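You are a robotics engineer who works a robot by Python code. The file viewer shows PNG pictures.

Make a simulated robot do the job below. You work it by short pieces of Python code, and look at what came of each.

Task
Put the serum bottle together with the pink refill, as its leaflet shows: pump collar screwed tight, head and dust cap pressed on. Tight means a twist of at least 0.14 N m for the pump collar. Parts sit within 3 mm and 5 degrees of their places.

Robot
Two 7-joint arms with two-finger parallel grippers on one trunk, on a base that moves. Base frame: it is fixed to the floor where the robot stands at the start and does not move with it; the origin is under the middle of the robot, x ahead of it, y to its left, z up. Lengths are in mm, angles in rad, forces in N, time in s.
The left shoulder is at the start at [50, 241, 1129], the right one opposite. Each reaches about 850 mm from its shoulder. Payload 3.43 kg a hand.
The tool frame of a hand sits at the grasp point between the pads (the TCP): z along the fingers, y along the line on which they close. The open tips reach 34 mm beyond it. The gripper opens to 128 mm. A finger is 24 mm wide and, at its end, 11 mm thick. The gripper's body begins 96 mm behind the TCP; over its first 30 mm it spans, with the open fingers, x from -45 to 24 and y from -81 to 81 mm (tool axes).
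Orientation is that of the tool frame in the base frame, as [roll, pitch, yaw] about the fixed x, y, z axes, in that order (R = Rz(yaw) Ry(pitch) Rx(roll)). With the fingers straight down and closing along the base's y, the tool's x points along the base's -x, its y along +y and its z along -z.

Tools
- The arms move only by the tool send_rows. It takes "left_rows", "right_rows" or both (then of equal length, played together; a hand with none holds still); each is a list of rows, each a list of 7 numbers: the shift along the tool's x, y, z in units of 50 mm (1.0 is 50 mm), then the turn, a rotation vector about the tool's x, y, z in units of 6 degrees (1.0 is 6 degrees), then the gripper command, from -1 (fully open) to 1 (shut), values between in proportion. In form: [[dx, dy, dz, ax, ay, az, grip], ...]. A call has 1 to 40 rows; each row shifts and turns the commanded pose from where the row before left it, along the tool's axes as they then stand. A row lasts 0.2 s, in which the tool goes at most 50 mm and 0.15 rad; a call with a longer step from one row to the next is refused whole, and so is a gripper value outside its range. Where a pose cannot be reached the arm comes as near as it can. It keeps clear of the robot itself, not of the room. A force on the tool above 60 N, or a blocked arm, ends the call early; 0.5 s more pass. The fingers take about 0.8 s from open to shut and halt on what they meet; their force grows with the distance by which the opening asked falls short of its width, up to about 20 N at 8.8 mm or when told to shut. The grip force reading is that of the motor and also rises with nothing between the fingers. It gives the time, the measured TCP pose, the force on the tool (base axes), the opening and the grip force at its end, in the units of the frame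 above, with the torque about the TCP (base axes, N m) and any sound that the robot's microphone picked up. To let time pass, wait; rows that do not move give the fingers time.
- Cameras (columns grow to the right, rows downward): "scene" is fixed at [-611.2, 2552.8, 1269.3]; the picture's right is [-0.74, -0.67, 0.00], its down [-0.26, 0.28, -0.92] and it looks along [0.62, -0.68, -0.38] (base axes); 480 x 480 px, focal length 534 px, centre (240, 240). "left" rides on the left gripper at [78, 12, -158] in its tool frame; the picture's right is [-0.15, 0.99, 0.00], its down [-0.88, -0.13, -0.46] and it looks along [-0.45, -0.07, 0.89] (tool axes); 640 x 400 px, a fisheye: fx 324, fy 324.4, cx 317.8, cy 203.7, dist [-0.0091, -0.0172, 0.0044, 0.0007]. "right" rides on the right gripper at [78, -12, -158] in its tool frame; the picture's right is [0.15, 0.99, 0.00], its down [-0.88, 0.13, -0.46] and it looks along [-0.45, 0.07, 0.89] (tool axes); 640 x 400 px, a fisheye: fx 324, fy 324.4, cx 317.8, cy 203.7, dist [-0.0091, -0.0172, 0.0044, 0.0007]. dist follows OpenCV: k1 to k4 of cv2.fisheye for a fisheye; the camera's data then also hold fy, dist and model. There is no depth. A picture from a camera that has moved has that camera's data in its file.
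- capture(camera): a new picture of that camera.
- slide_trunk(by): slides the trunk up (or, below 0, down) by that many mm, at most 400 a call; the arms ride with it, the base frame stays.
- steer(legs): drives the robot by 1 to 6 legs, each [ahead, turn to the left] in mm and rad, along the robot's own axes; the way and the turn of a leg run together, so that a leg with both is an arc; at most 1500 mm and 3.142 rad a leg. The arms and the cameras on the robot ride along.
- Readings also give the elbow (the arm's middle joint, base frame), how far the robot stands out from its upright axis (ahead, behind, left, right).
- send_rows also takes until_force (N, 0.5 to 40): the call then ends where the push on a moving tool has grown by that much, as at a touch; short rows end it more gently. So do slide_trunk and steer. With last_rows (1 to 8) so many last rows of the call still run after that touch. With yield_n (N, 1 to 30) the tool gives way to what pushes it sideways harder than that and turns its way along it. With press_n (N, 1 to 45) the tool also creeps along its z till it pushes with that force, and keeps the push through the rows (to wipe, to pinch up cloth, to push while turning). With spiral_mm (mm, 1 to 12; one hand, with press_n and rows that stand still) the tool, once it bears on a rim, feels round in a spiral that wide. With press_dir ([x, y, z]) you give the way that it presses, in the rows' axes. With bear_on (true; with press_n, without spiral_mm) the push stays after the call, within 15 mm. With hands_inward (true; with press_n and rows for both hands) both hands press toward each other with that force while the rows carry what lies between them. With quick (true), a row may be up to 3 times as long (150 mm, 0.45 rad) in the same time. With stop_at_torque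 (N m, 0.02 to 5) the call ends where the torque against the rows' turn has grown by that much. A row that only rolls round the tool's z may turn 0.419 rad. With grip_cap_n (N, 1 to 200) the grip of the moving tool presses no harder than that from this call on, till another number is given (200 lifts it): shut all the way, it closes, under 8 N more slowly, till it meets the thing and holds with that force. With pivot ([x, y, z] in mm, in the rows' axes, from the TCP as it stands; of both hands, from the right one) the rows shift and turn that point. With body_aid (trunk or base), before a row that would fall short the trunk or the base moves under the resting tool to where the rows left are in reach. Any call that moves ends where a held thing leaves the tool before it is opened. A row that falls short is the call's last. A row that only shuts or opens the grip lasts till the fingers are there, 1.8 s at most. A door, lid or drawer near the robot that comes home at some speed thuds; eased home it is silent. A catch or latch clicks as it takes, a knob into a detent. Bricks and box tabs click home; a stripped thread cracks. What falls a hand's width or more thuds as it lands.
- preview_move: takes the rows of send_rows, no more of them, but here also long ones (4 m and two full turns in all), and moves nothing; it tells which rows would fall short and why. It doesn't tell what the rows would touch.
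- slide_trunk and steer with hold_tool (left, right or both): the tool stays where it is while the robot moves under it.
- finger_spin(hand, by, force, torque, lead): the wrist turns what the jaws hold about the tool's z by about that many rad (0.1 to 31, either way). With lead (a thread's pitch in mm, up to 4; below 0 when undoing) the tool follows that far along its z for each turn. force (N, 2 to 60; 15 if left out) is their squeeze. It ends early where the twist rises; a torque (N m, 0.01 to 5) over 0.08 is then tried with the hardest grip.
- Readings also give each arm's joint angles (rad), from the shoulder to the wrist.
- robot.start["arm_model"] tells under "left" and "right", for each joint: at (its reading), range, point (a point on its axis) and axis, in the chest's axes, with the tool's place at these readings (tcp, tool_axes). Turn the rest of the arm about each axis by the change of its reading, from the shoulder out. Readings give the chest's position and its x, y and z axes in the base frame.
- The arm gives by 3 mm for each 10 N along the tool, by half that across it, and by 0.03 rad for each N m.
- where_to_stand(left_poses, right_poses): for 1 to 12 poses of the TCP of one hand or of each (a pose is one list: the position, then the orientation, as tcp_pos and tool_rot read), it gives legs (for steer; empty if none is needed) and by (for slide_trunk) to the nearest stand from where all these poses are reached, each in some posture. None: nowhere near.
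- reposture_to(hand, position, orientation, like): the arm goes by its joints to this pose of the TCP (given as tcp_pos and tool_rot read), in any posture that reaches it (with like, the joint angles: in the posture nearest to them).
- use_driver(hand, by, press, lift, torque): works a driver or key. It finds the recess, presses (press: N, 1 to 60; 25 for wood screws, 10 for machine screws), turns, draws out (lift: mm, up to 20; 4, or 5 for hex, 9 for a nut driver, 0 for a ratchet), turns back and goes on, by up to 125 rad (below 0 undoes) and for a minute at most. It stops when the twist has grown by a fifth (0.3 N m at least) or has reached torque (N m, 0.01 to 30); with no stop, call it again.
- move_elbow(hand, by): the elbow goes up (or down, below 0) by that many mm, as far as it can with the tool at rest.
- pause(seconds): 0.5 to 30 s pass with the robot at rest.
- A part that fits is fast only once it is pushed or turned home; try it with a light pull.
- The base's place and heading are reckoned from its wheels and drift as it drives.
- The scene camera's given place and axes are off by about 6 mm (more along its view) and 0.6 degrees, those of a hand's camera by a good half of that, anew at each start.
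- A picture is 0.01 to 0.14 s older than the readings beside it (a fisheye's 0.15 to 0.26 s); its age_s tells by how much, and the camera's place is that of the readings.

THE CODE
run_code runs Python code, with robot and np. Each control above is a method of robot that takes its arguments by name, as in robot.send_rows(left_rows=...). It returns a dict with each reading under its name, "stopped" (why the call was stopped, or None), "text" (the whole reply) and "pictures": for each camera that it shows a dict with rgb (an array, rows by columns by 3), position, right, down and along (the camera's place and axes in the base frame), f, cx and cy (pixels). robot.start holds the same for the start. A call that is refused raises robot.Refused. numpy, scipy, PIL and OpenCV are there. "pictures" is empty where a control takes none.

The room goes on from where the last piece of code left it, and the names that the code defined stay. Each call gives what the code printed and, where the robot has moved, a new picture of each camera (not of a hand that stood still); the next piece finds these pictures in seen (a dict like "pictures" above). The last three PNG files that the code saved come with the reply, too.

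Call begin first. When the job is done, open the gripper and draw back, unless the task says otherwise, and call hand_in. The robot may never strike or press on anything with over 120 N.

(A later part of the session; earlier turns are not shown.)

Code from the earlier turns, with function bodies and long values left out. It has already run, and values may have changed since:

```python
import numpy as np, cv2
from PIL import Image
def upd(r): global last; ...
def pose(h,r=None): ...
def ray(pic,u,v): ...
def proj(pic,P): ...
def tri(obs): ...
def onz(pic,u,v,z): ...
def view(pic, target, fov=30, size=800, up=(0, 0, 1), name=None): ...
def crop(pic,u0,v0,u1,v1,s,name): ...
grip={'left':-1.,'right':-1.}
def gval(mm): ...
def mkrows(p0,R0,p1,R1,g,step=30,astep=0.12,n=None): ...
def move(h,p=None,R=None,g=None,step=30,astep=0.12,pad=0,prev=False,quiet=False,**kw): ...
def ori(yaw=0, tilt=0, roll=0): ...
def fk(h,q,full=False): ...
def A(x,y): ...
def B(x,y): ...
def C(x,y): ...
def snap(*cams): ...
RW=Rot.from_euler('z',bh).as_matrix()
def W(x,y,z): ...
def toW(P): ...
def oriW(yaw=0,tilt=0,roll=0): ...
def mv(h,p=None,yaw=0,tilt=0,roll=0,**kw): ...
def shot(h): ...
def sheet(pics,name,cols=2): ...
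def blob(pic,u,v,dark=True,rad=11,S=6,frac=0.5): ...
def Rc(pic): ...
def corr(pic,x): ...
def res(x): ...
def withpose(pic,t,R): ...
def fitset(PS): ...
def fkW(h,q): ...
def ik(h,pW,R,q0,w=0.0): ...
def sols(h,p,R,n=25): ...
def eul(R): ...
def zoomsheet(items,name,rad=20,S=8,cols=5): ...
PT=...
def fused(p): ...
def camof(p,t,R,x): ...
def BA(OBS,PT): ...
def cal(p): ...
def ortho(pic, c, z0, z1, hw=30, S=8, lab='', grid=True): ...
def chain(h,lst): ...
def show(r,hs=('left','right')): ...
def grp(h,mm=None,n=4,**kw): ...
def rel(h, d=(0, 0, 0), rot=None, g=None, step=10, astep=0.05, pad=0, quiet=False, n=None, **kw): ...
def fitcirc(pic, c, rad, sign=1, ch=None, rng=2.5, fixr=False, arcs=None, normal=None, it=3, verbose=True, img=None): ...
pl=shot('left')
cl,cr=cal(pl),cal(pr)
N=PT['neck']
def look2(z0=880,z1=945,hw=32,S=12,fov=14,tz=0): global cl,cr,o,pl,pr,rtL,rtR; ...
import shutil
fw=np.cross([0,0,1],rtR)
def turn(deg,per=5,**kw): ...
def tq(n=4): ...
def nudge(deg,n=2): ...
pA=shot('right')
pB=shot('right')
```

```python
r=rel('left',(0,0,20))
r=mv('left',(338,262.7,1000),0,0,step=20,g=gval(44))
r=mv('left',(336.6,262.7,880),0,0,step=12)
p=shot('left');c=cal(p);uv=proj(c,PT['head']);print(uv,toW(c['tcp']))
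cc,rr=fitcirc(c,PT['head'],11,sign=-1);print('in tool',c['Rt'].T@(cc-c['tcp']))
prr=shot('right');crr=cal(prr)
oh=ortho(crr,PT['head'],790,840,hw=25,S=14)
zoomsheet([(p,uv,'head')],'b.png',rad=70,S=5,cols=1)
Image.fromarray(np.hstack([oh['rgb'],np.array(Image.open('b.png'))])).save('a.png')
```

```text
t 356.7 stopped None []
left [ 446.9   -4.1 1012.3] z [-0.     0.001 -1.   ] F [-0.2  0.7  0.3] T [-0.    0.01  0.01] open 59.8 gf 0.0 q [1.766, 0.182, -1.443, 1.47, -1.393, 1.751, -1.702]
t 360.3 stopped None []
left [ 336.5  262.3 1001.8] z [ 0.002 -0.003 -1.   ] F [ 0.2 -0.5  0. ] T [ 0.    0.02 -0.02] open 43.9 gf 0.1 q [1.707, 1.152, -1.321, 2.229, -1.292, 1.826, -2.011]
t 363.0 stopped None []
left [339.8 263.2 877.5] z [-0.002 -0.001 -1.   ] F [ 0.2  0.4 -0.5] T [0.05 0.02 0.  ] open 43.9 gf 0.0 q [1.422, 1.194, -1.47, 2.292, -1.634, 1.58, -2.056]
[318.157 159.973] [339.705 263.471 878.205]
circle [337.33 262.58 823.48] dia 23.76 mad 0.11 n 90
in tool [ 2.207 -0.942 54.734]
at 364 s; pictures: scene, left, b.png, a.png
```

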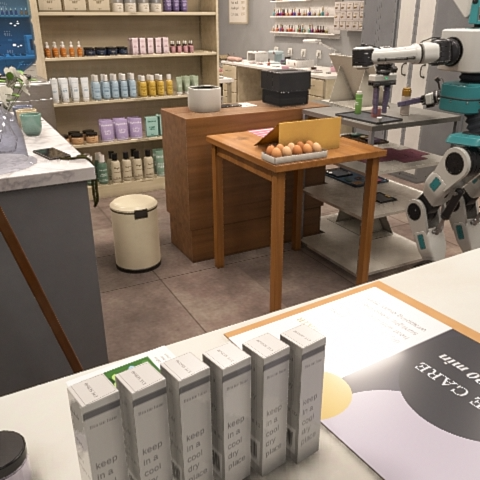

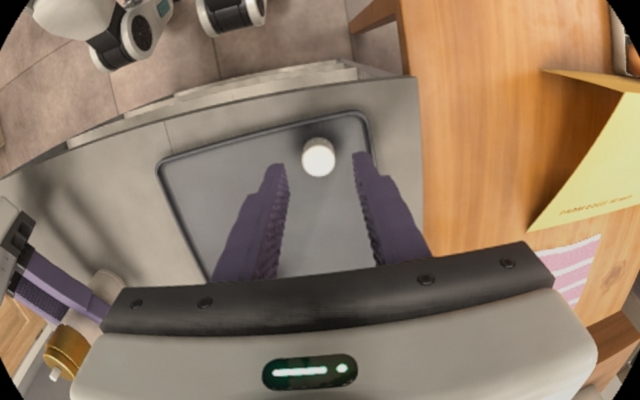

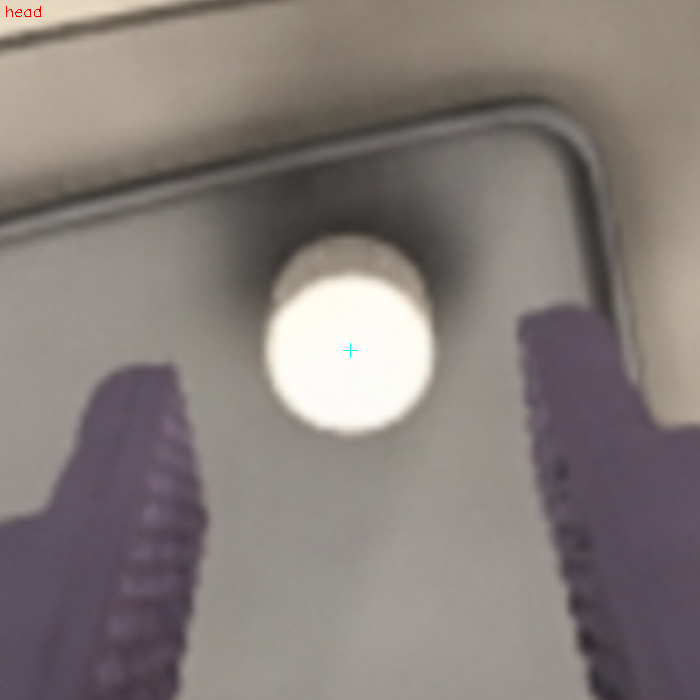

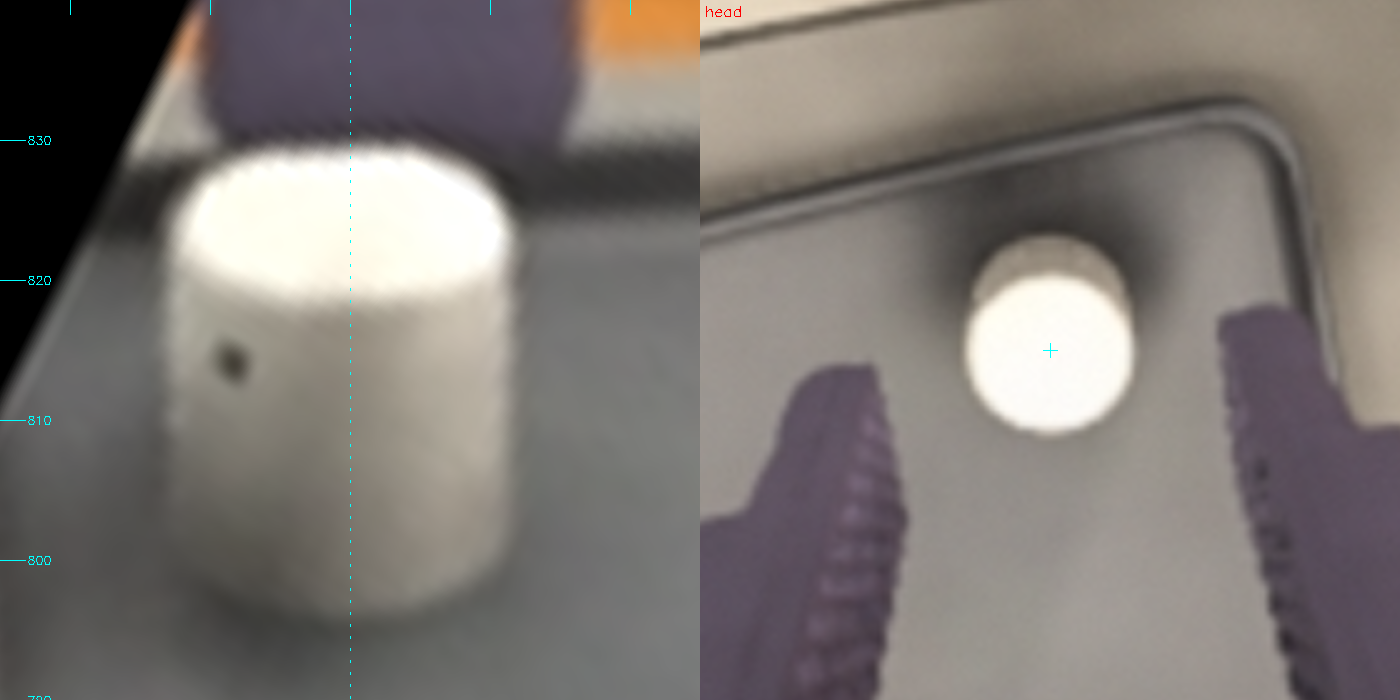

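```python
for x,y in [(570,190),(605,190),(340,165),(340,150)]: print(toW(onz(c,uv[0]+(x-350)/5,uv[1]+(y-350)/5,806)))
d=toW(cc)-toW(c['tcp']);r=rel('left',(d[0],d[1],-14),g=gval(34),step=5)
p=shot('left');c=cal(p)
cc,rr=fitcirc(c,cc,11.9,sign=-1);print('in tool',c['Rt'].T@(cc-c['tcp']),toW(c['tcp']))
d=toW(cc)-toW(c['tcp']);r=rel('left',(d[0],d[1],842.5-toW(c['tcp'])[2]),step=3,until_force=3)
p=shot('left');c=cal(p)
cc,rr=fitcirc(c,cc,11.9,sign=-1);print('in tool',c['Rt'].T@(cc-c['tcp']),toW(c['tcp']))
prr=shot('right');crr=cal(prr)
oh=ortho(crr,cc,790,840,hw=25,S=14)
zoomsheet([(p,proj(c,cc),'head')],'b.png',rad=70,S=5,cols=1)
Image.fromarray(np.hstack([oh['rgb'],np.array(Image.open('b.png'))])).save('a.png');import os;os.remove('b.png')
```

```text
[322.275 298.472 806.   ]
[322.977 303.76  806.   ]
[313.465 264.927 806.   ]
[311.193 265.288 806.   ]
t 365.1 stopped None []
left [334.6 261.9 862.8] z [-0.002 -0.001 -1.   ] F [-0.1  0.5  0.4] T [-0.04  0.01 -0.04] open 33.8 gf 0.0 q [1.429, 1.196, -1.532, 2.3, -1.67, 1.538, -2.044]
circle [336.05 262.81 823.48] dia 23.53 mad 0.19 n 90
in tool [-1.101  0.317 39.982] [335.056 262.486 863.462]
t 367.3 stopped None []
left [334.3 262.3 844. ] z [-0.002 -0.001 -1.   ] F [ 0.2 -0.5  0.1] T [-0.    0.01 -0.01] open 33.8 gf 0.1 q [1.382, 1.19, -1.557, 2.286, -1.728, 1.497, -2.047]
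circle [335.36 262.55 823.48] dia 23.51 mad 0.14 n 90
in tool [-0.37   0.093 20.227] [335.028 262.467 843.705]
at 368 s; pictures: scene, left, a.png
```

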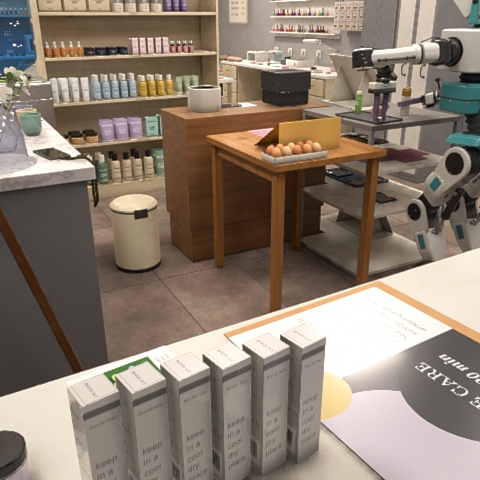

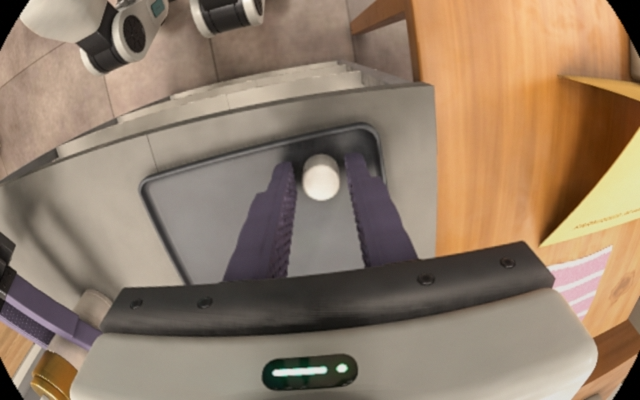

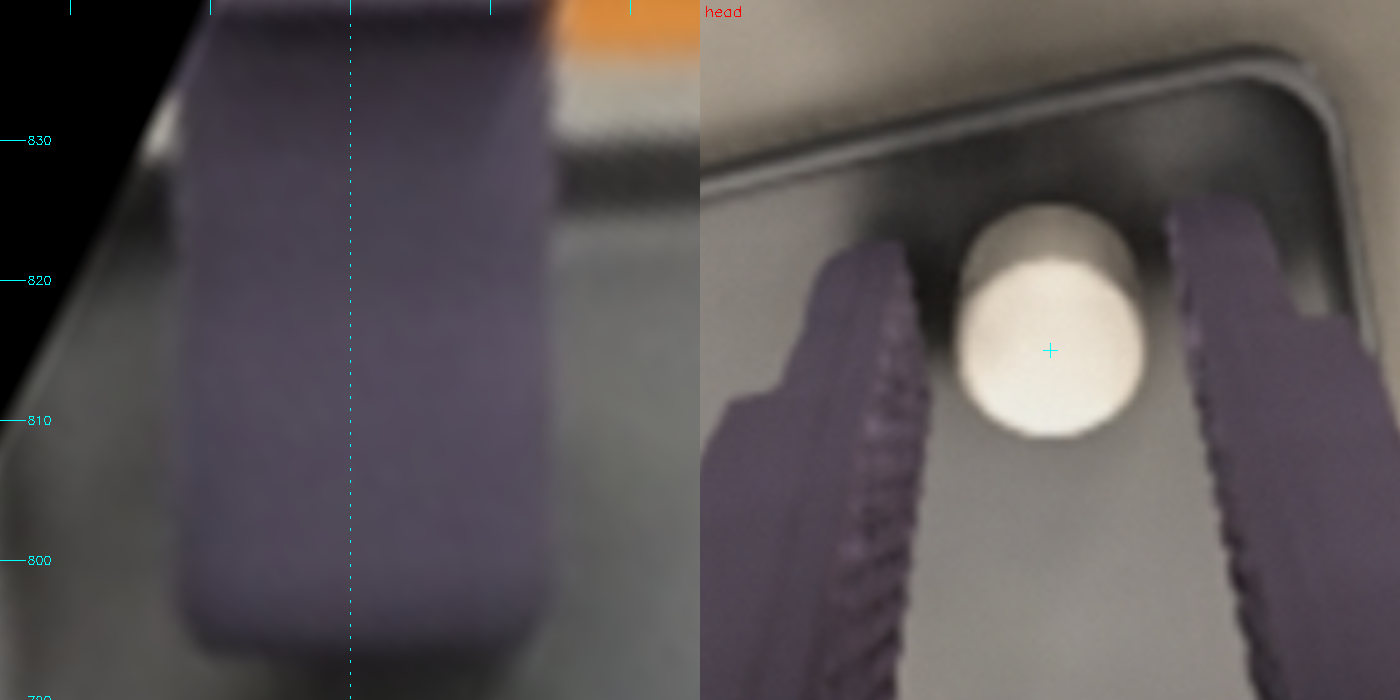

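```python
grp('left',None,n=3,grip_cap_n=6)
grp('left',None,n=3,grip_cap_n=200)
p=shot('left');c=cal(p);ph0=p
cc,rr=fitcirc(c,cc,11.9,sign=-1);hin=c['Rt'].T@(cc-c['tcp']);print('in tool',hin,toW(c['tcp']))
r=rel('left',(0,0,20),step=5)
r=mv('left',(338,255,1015),0,0,step=15)
r=mv('left',(448.7,-4.2,1015),22,0,step=20)
r=mv('left',(448.7,-4.2,996),22,0,step=5)
look2(920,970,S=15,hw=24,fov=12,tz=42)
zoomsheet([(ph0,(321,180),'before'),(pl,(321,180),'after')],'b.png',rad=40,S=8,cols=2)
```

```text
t 369.9 stopped None []
left [335.1 261.6 843.5] z [-0.002 -0.001 -1.   ] F [0.1 0.1 0.5] T [ 0.03 -0.01  0.01] open 23.5 gf 4.3 q [1.381, 1.19, -1.559, 2.286, -1.73, 1.496, -2.047]
t 370.6 stopped None []
left [335.1 261.6 843.5] z [-0.002 -0.001 -1.   ] F [0.5 0.2 0.4] T [0.04 0.   0.05] open 22.9 gf 18.5 q [1.381, 1.19, -1.559, 2.286, -1.73, 1.496, -2.047]
circle [336.31 261.51 823.48] dia 23.57 mad 0.15 n 90
in tool [-0.361 -0.36  19.772] [335.986 261.877 843.25 ]
t 372.3 stopped None []
left [335.  261.9 863.9] z [-0.002 -0.001 -1.   ] F [1.7 0.5 0.8] T [-0.    0.01 -0.01] open 22.9 gf 18.8 q [1.419, 1.196, -1.522, 2.297, -1.672, 1.539, -2.047]
t 374.9 stopped None []
left [ 338.9  254.9 1013.9] z [-0.001  0.001 -1.   ] F [-0.9 -0.8 -1. ] T [ 0.02 -0.03  0.02] open 22.9 gf 18.0 q [1.728, 1.11, -1.302, 2.204, -1.264, 1.854, -1.993]
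t 378.3 stopped None []
left [ 448.4   -3.8 1014.6] z [-0.    -0.002 -1.   ] F [ 0.4 -0.4 -0.1] T [-0.04 -0.01  0.03] open 22.9 gf 19.5 q [1.789, 0.182, -1.459, 1.457, -1.37, 1.742, -1.454]
t 379.5 stopped None []
left [450.   -3.7 996.3] z [ 0.001 -0.    -1.   ] F [-0.7  0.7 -1.2] T [-0.01 -0.04 -0.01] open 22.9 gf 18.4 q [1.758, 0.19, -1.478, 1.485, -1.398, 1.71, -1.443]
left view px/mm 15.84 left centre col 1095 tcp [450.36  -3.17 996.46] rtR [ 0.385 -0.923  0.   ] rtL [ 0.244 -0.97   0.   ]
at 381 s; pictures: scene, left, a.png, b.png
```

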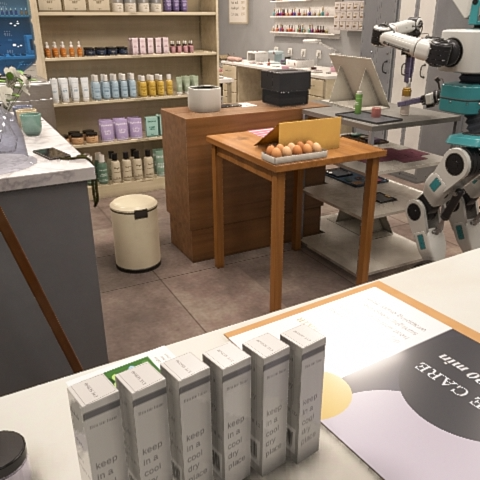

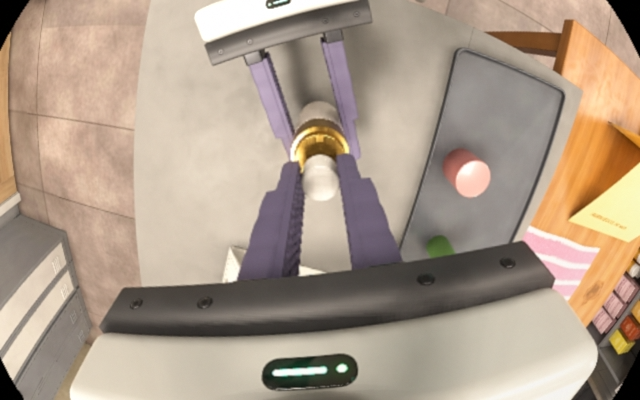

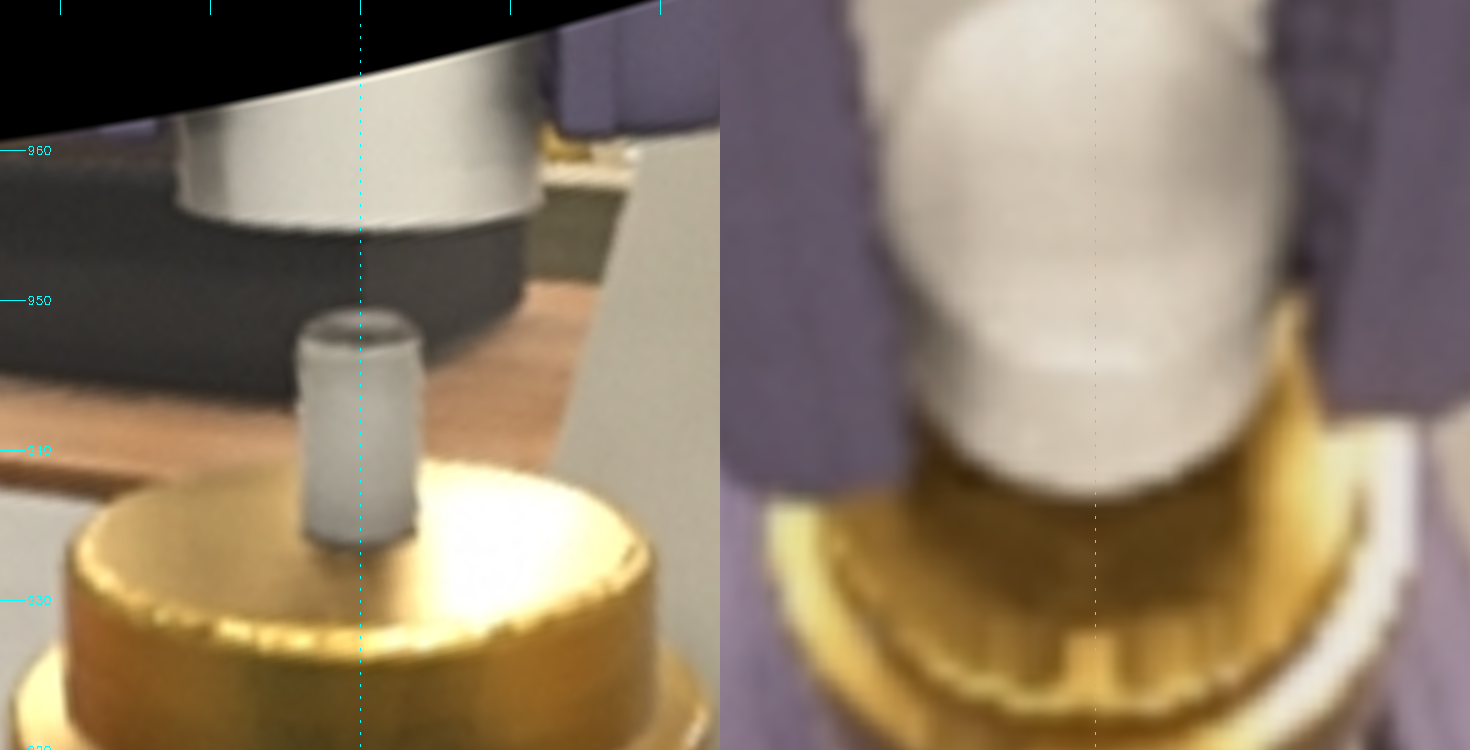

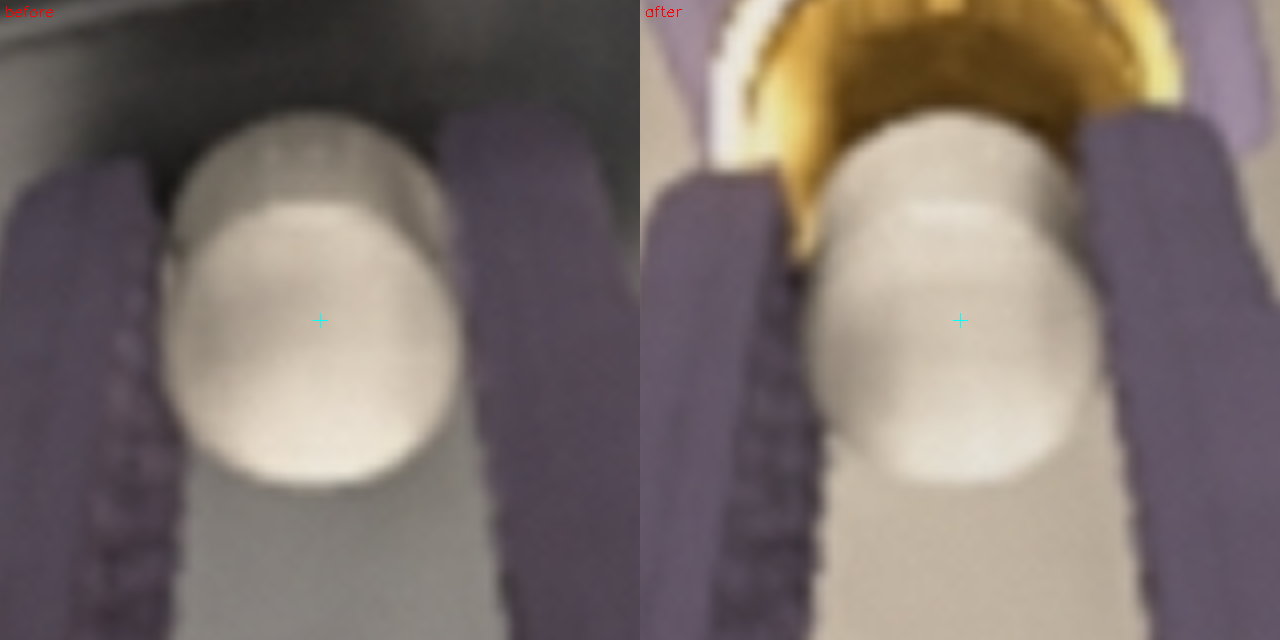

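```python
d=RW.T@(-1.2*fw);r=rel('left',(d[0],d[1],-4.5),step=3)
r=turn(-95,per=8)
look2(920,970,S=15,hw=24,fov=14,tz=42)
```

```text
t 381.4 stopped None []
left [447.6  -4.8 990.7] z [ 0.001 -0.    -1.   ] F [-1.1  0.  -0.4] T [ 0.02 -0.02  0.03] open 22.9 gf 19.1 q [1.751, 0.19, -1.484, 1.494, -1.403, 1.702, -1.438]
t 384.2 stopped None []
left [447.6  -4.5 991.1] z [ 0.004 -0.    -1.   ] F [ 0.  -0.3  0. ] T [-0.02  0.02  0.04] open 22.9 gf 18.8 q [1.819, 0.194, -1.578, 1.497, -1.335, 1.628, 0.213]
right [446.1  -5.6 863. ] z [ 0.856  0.448 -0.258] F [0.8 0.3 0.1] T [ 0.07  0.05 -0.01] open 44.9 gf 18.7 q [0.122, 0.452, -0.922, 2.204, -0.443, -0.819, -2.334]
yaw 117.2
left view px/mm 13.82 left centre col 1095 tcp [448.57  -4.17 991.31] rtR [ 0.385 -0.923  0.   ] rtL [0.944 0.329 0.   ]
at 385 s; pictures: scene, left, a.png
```

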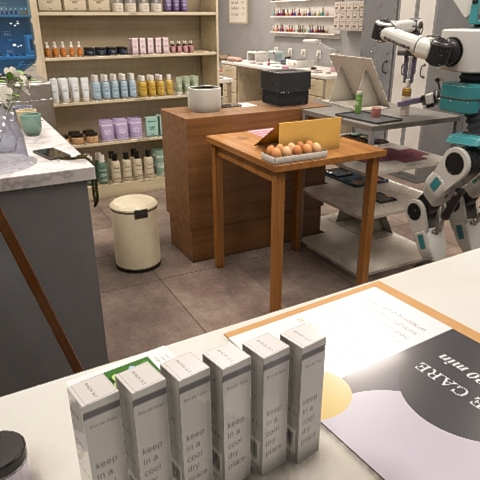

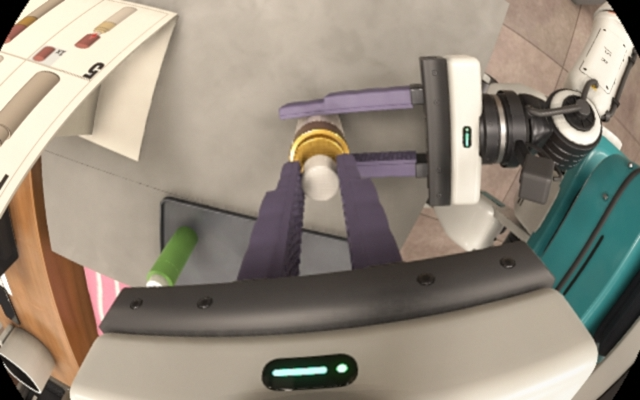

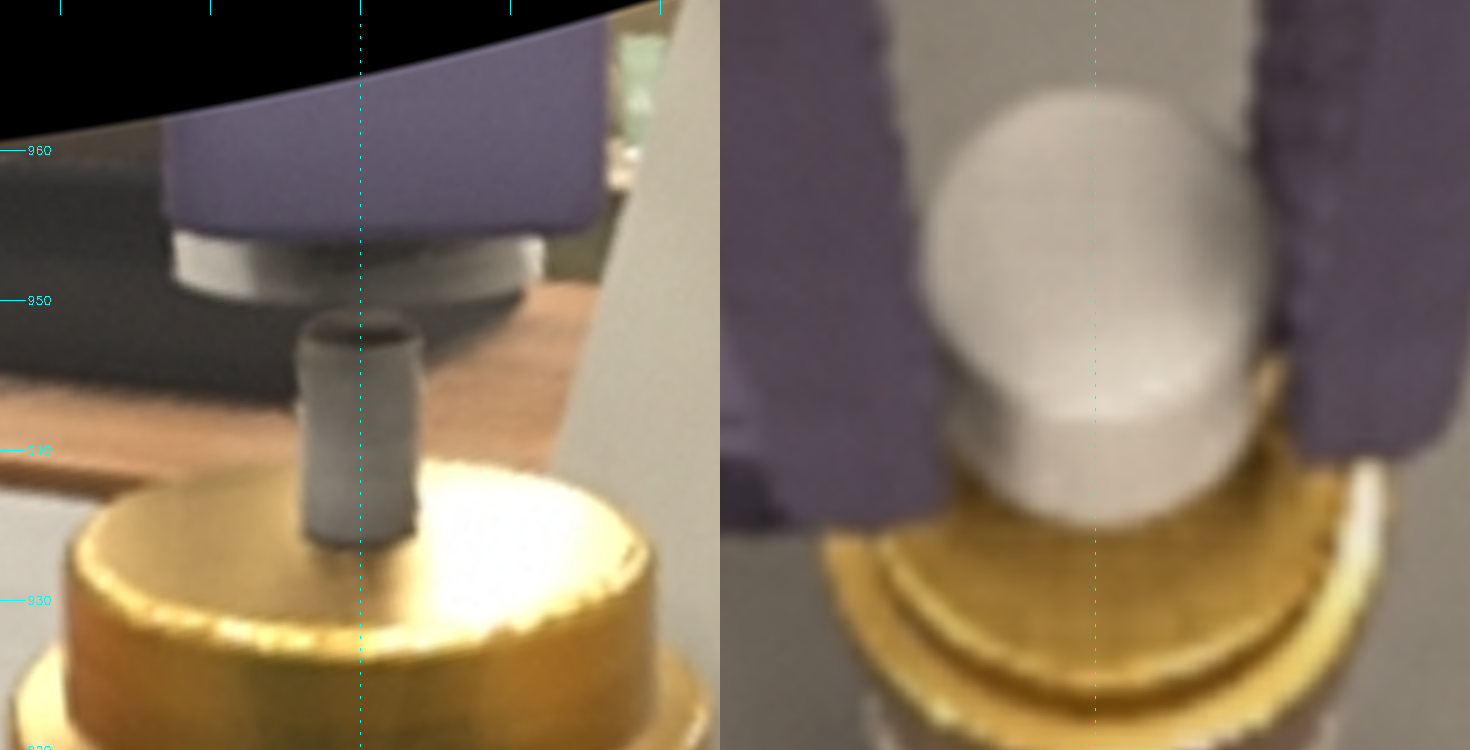

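```python
c1,_=fitcirc(cl,[N[0],N[1],952.4],12,sign=-1,ch=[0,0,1],arcs=[(-65,65)],fixr=True)
c2,_=fitcirc(cl,[N[0],N[1],924],23,sign=-1,ch=[1,0,-0.5],arcs=[(-75,75)],fixr=True)
c3,_=fitcirc(cl,[N[0],N[1],934.3],19.5,sign=-1,ch=[1,1,0],arcs=[(-60,60)],fixr=True)
print('collar-head along rtL',(c2-c1)@rtL,(c3-c1)@rtL)
e=np.clip(((c2-c1)@rtL+(c3-c1)@rtL)/2,-0.6,0.6)
d=RW.T@(e*rtL+0.1*rtR)
r=rel('left',(d[0],d[1],-1.5))
r=rel('left',(0,0,-16),step=0.7,until_force=4)
r=upd(robot.pause(seconds=1));show(r)
look2(920,970,S=15,hw=24,fov=14,tz=42)
```

```text
circle [449.08  -4.33 952.4 ] dia 24 mad 0.09 n 41
circle [449.14  -3.76 924.  ] dia 46 mad 0.1 n 50
circle [449.17  -3.61 934.3 ] dia 39.0 mad 0.09 n 39
collar-head along rtL 0.24782866571015583 0.3217407667396279
t 385.7 stopped None []
left [447.2  -4.9 990.6] z [ 0.003 -0.001 -1.   ] F [-0.4  0.4  0.3] T [ 0.02  0.04 -0.03] open 22.9 gf 18.6 q [1.817, 0.194, -1.578, 1.499, -1.337, 1.627, 0.211]
t 388.0 stopped stopped in row 9 (left hand): the force on the tool changed by as much as was asked; the commanded pose now lies on the row's line, as far along as the tool got ["stopped in row 9 (left hand): the force on the tool changed by as much as was asked; the commanded pose now lies on the row's line, as far along as the tool got"]
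left [447.4  -3.8 986.5] z [ 0.004 -0.    -1.   ] F [-0.6 -0.4  0.9] T [0.01 0.   0.04] open 22.9 gf 18.9 q [1.81, 0.195, -1.583, 1.501, -1.344, 1.621, 0.213]
t 389.0 stopped None []
left [447.5  -3.9 986.5] z [ 0.003 -0.001 -1.   ] F [-0.5  0.1  0. ] T [ 0.   -0.01  0.01] open 22.9 gf 18.7 q [1.81, 0.194, -1.583, 1.501, -1.344, 1.621, 0.213]
right [446.1  -5.6 863. ] z [ 0.856  0.448 -0.258] F [ 0.8 -0.4  0.3] T [0.03 0.06 0.01] open 44.9 gf 19.6 q [0.122, 0.452, -0.922, 2.204, -0.443, -0.819, -2.334]
left view px/mm 14.1 left centre col 1095 tcp [448.49  -3.89 986.72] rtR [ 0.387 -0.922  0.   ] rtL [0.943 0.332 0.   ]
at 390 s; pictures: scene, left, a.png
```

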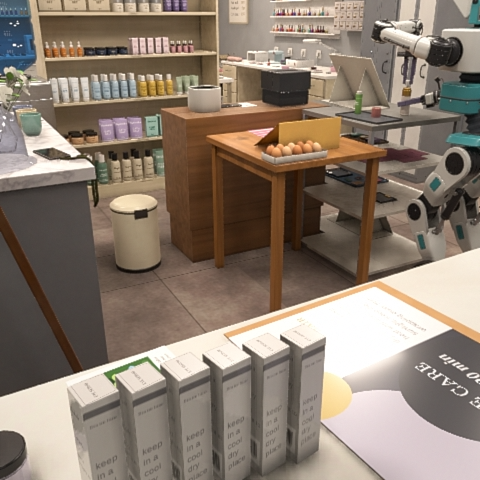

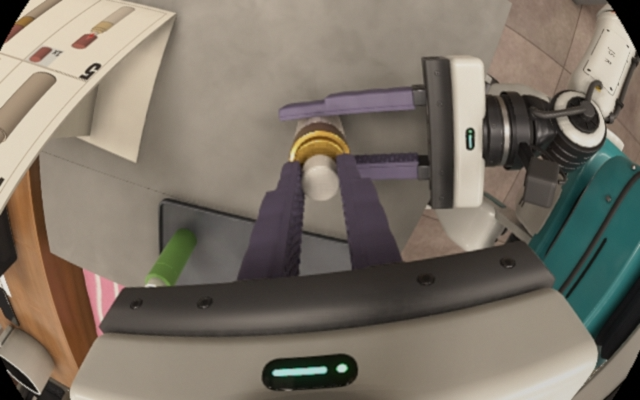

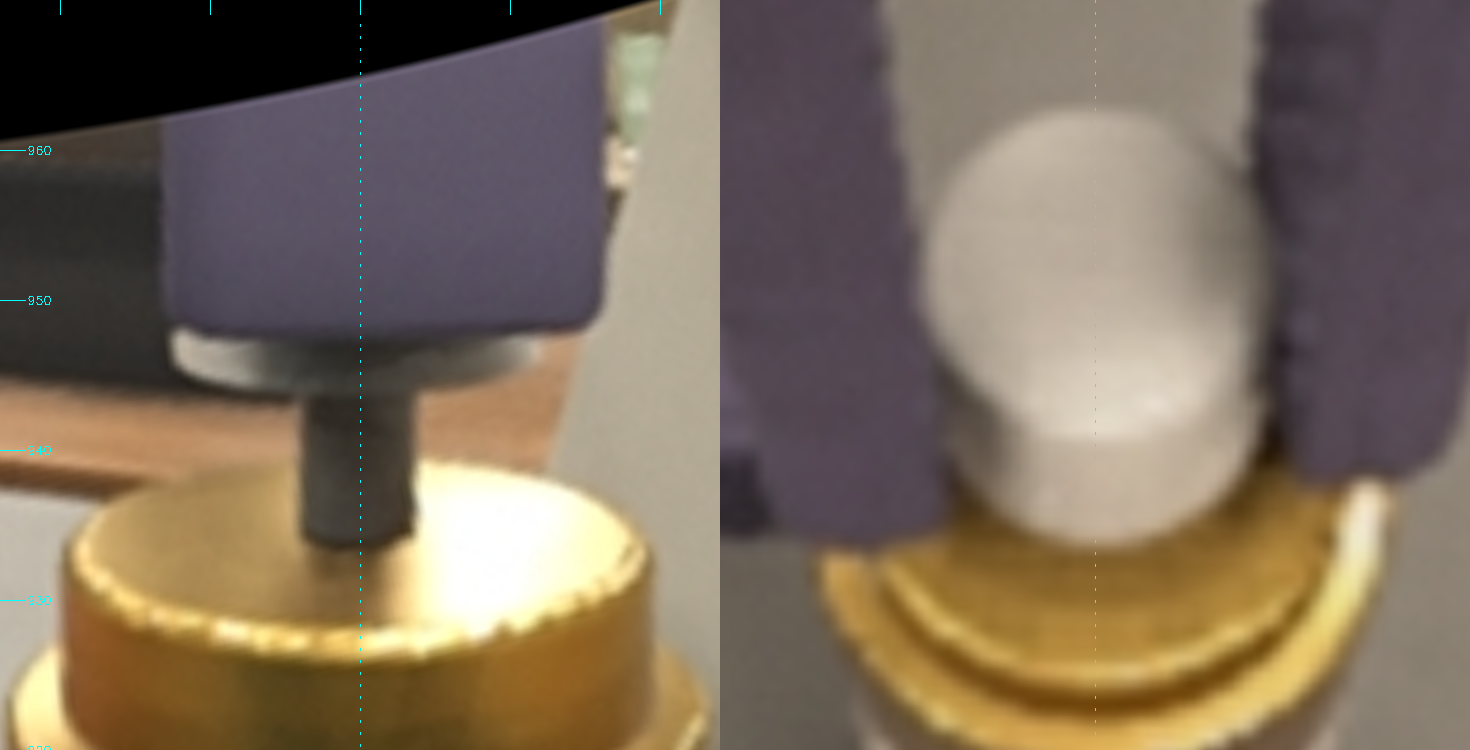

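```python
r=rel('left',(0,0,-14),step=0.7,until_force=14)
r=upd(robot.pause(seconds=1));show(r)
look2(920,970,S=15,hw=24,fov=14,tz=42)
```

```text
t 394.7 stopped stopped in row 20 (left hand): the force on the tool changed by as much as was asked; the commanded pose now lies on the row's line, as far along as the tool got ['heard: snap', "stopped in row 20 (left hand): the force on the tool changed by as much as was asked; the commanded pose now lies on the row's line, as far along as the tool got"]
left [449.1  -4.2 978.5] z [ 0.     0.006 -1.   ] F [-0.4  0.2 -0.2] T [-0.01  0.02 -0.01] open 22.9 gf 18.8 q [1.799, 0.192, -1.59, 1.499, -1.349, 1.616, 0.213]
t 395.7 stopped None []
left [449.1  -4.2 978.5] z [ 0.     0.006 -1.   ] F [ 0.   0.  -0.1] T [-0.03 -0.01 -0.03] open 22.9 gf 18.9 q [1.799, 0.192, -1.59, 1.499, -1.351, 1.616, 0.213]
right [446.1  -5.7 863. ] z [ 0.856  0.449 -0.257] F [-0.4  0.8  0.1] T [ 0.01  0.04 -0.02] open 44.9 gf 19.7 q [0.122, 0.452, -0.922, 2.204, -0.442, -0.819, -2.334]
left view px/mm 14.53 left centre col 1095 tcp [448.78  -4.07 979.79] rtR [ 0.387 -0.922  0.   ] rtL [0.941 0.339 0.   ]
at 397 s; pictures: scene, left, a.png
```

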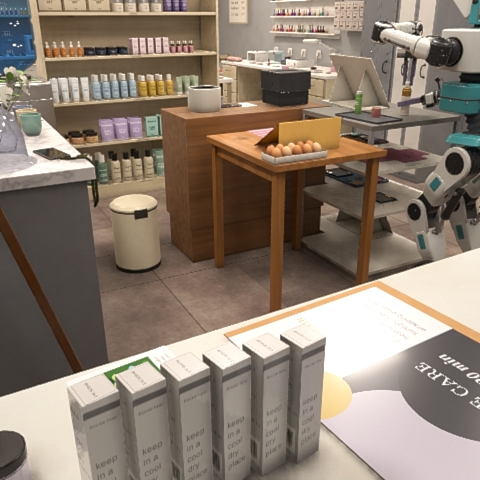

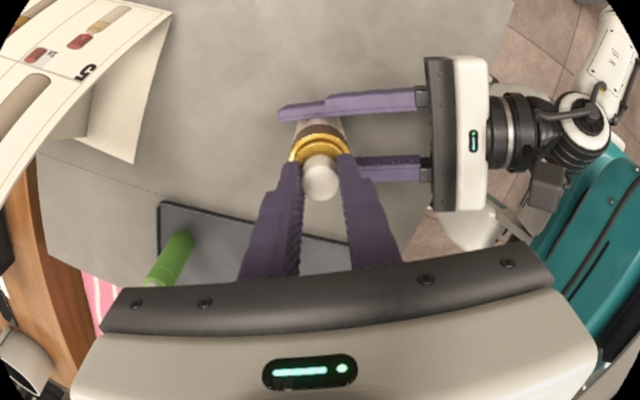

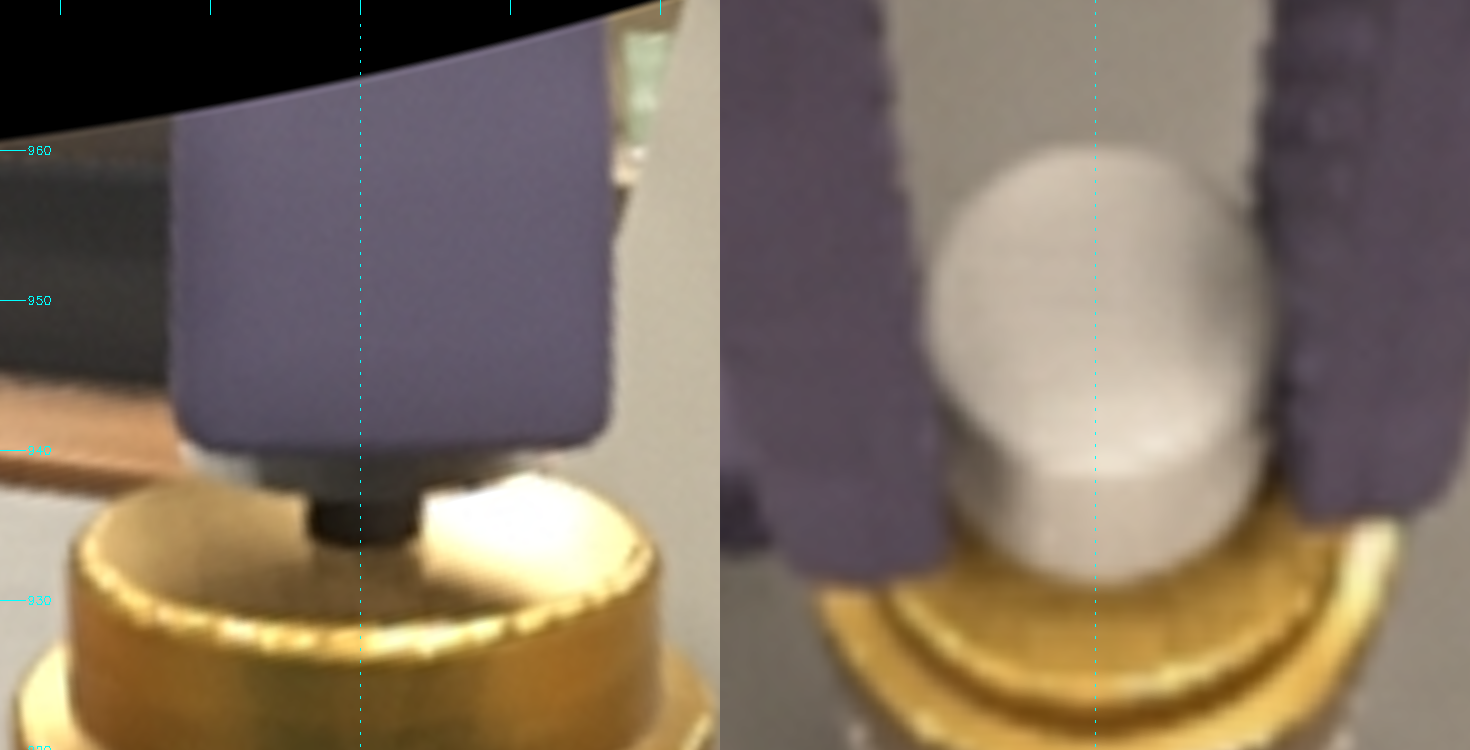

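```python
r=rel('left',(0,0,-8),step=0.7,until_force=17)
r=upd(robot.pause(seconds=0.6));show(r,('left',))
look2(920,970,S=15,hw=24,fov=14,tz=42);shutil.copy('a.png','b.png')
r=rel('left',(0,0,3),step=0.3,until_force=2.5)
r=upd(robot.pause(seconds=0.6));show(r)
look2(920,970,S=15,hw=24,fov=14,tz=42)
```

```text
t 399.6 stopped None []
left [448.8  -4.4 978.3] z [ 0.002  0.002 -1.   ] F [-1.1  1.5 13.9] T [ 0.07  0.01 -0.02] open 23.4 gf 19.4 q [1.794, 0.192, -1.592, 1.503, -1.356, 1.609, 0.213]
t 400.2 stopped None []
left [448.7  -4.4 978.2] z [ 0.002  0.002 -1.   ] F [ 0.6  1.7 14.6] T [ 0.06  0.01 -0.02] open 23.2 gf 19.0 q [1.794, 0.192, -1.592, 1.503, -1.358, 1.609, 0.215]
left view px/mm 14.59 left centre col 1095 tcp [448.79  -4.35 978.63] rtR [ 0.394 -0.919  0.   ] rtL [0.942 0.336 0.   ]
t 403.3 stopped None []
left [448.7  -4.4 978.2] z [ 0.002  0.002 -1.   ] F [0.3 0.5 8.9] T [ 0.03  0.   -0.02] open 23.2 gf 19.3 q [1.794, 0.192, -1.592, 1.503, -1.356, 1.609, 0.215]
t 403.9 stopped None []
left [448.6  -4.4 978.2] z [ 0.002  0.002 -1.   ] F [0.4 1.1 8.4] T [-0.02 -0.01 -0.01] open 23.2 gf 19.5 q [1.794, 0.192, -1.592, 1.503, -1.356, 1.609, 0.215]
right [445.9  -5.8 862.9] z [ 0.855  0.452 -0.256] F [-0.3 -0.9  0.2] T [ 0.03 -0.01 -0.01] open 44.9 gf 18.6 q [0.12, 0.452, -0.922, 2.204, -0.442, -0.817, -2.332]
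left view px/mm 14.59 left centre col 1095 tcp [448.74  -4.33 978.6 ] rtR [ 0.393 -0.919  0.   ] rtL [0.942 0.337 0.   ]
at 405 s; pictures: scene, b.png, a.png
```

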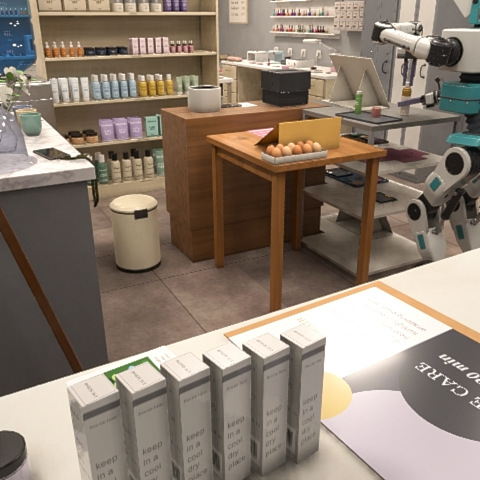

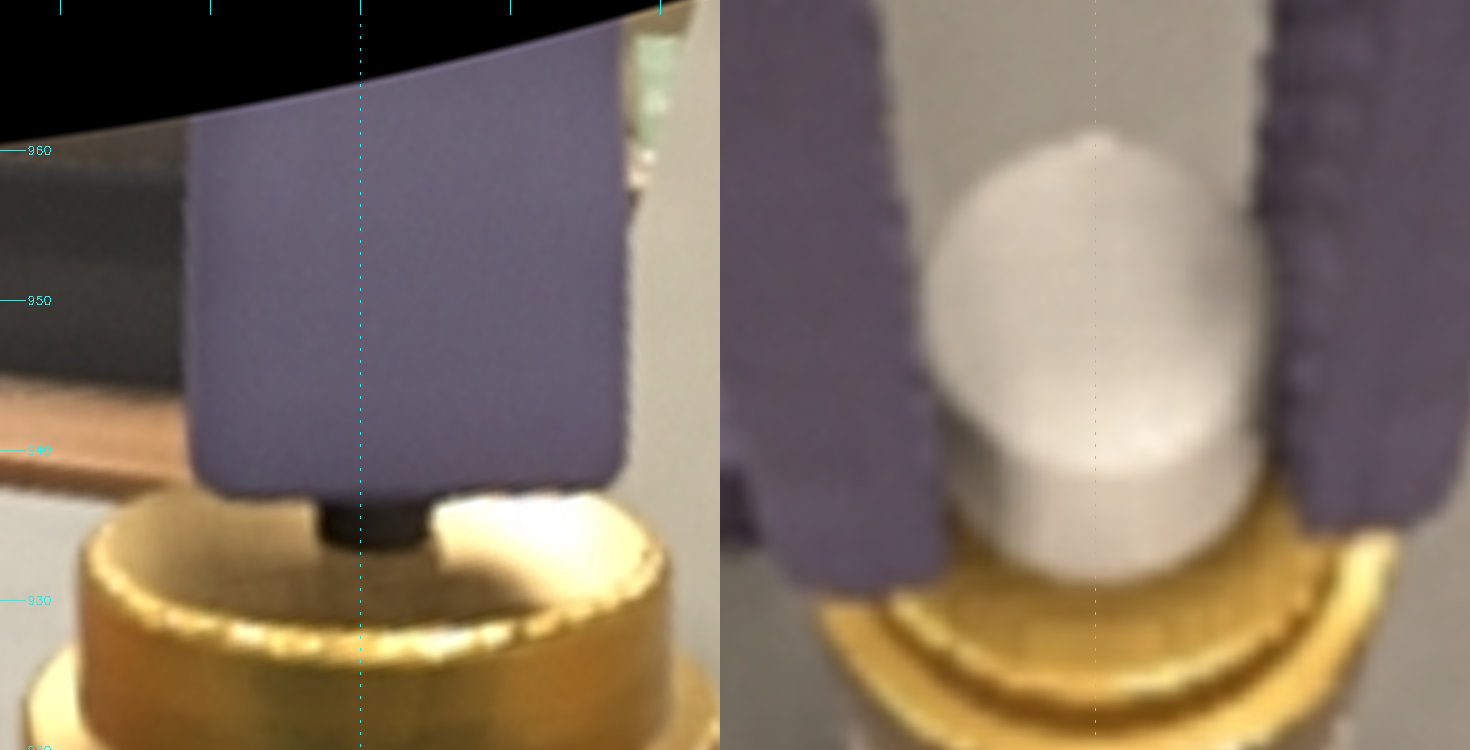

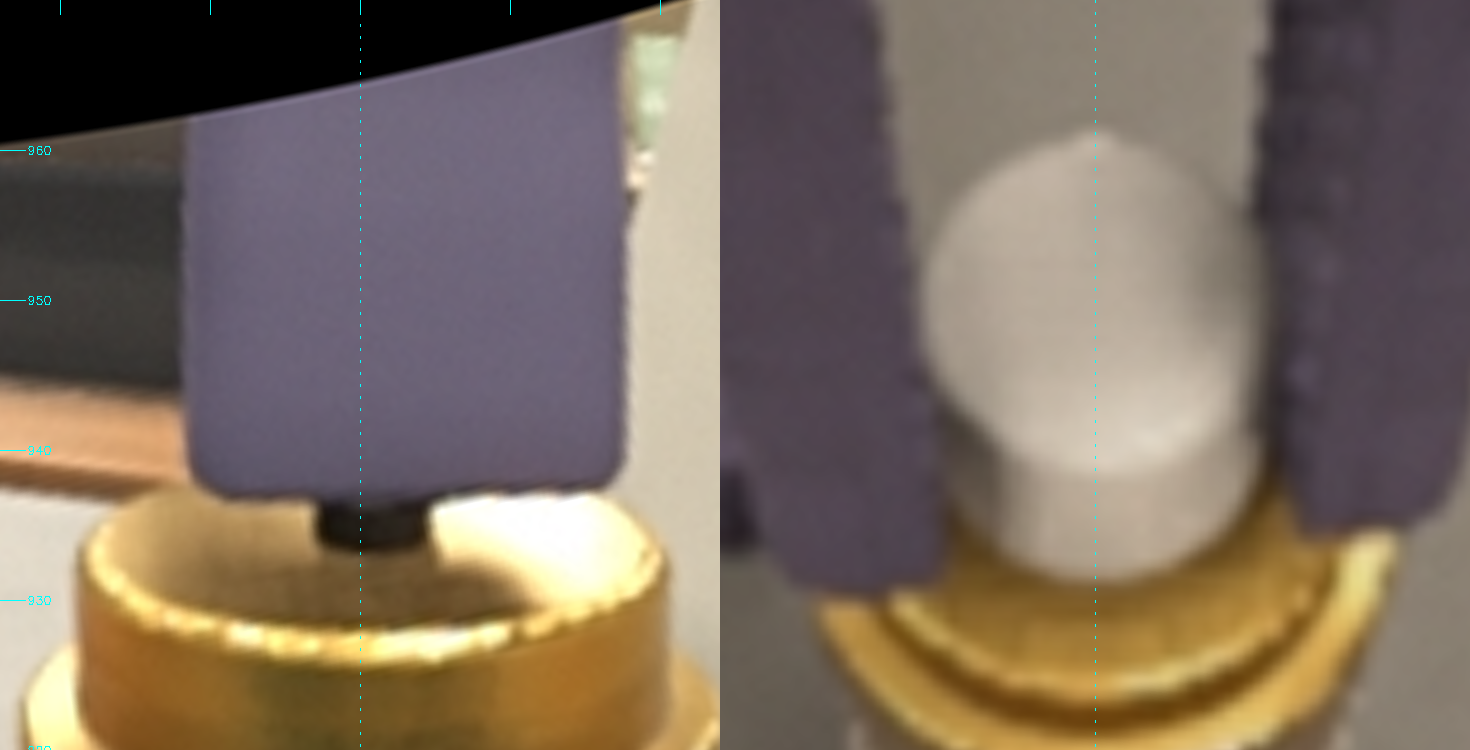

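```python
for k in range(8):
    r=rel('left',(0,0,1.0),n=2,quiet=True);r=upd(robot.pause(seconds=0.8));f=r['left_force'][2];print(f,r['right_force'][2],toW(r['left_tcp_pos']).round(1))
    if f<-2.2:break
look2(920,970,S=15,hw=24,fov=14,tz=42);shutil.copy('a.png','b.png')
r=rel('left',(0,0,-1.0),n=2)
grp('left',40,n=3)
r=rel('left',(0,0,35),step=8)
look2(920,970,S=15,hw=24,fov=14,tz=42)
```

```text
5.5 -0.3 [448.7  -4.4 978.2]
4.1 -0.2 [448.7  -4.4 978.2]
2.2 -0.4 [448.7  -4.4 978.2]
0.7 -0.2 [448.8  -4.3 978.3]
-2.4 0.4 [448.9  -4.3 978.5]
left view px/mm 14.58 left centre col 1095 tcp [449.13  -4.45 978.67] rtR [ 0.393 -0.92   0.   ] rtL [0.94  0.342 0.   ]
t 413.1 stopped None []
left [448.4  -4.  978.5] z [ 0.001  0.003 -1.   ] F [ 1.   0.2 -1.6] T [-0.01 -0.    0.01] open 23.2 gf 19.1 q [1.794, 0.194, -1.59, 1.506, -1.354, 1.611, 0.215]
t 414.3 stopped None []
left [447.6  -4.9 978.3] z [ 0.001  0.003 -1.   ] F [ 0.9 -0.5  0.1] T [ 0.03 -0.04 -0.04] open 40.0 gf 0.1 q [1.794, 0.194, -1.59, 1.506, -1.354, 1.611, 0.216]
t 415.7 stopped None []
left [ 447.7   -3.9 1014.2] z [ 0.001  0.003 -1.   ] F [ 1.   0.4 -0.8] T [-0.01  0.01  0.02] open 40.0 gf 0.1 q [1.847, 0.185, -1.55, 1.468, -1.309, 1.672, 0.201]
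left view px/mm 12.61 left centre col 1095 tcp [ 447.74   -3.52 1014.15] rtR [ 0.393 -0.92   0.   ] rtL [0.944 0.329 0.   ]
at 417 s; pictures: scene, left, b.png, a.png
```

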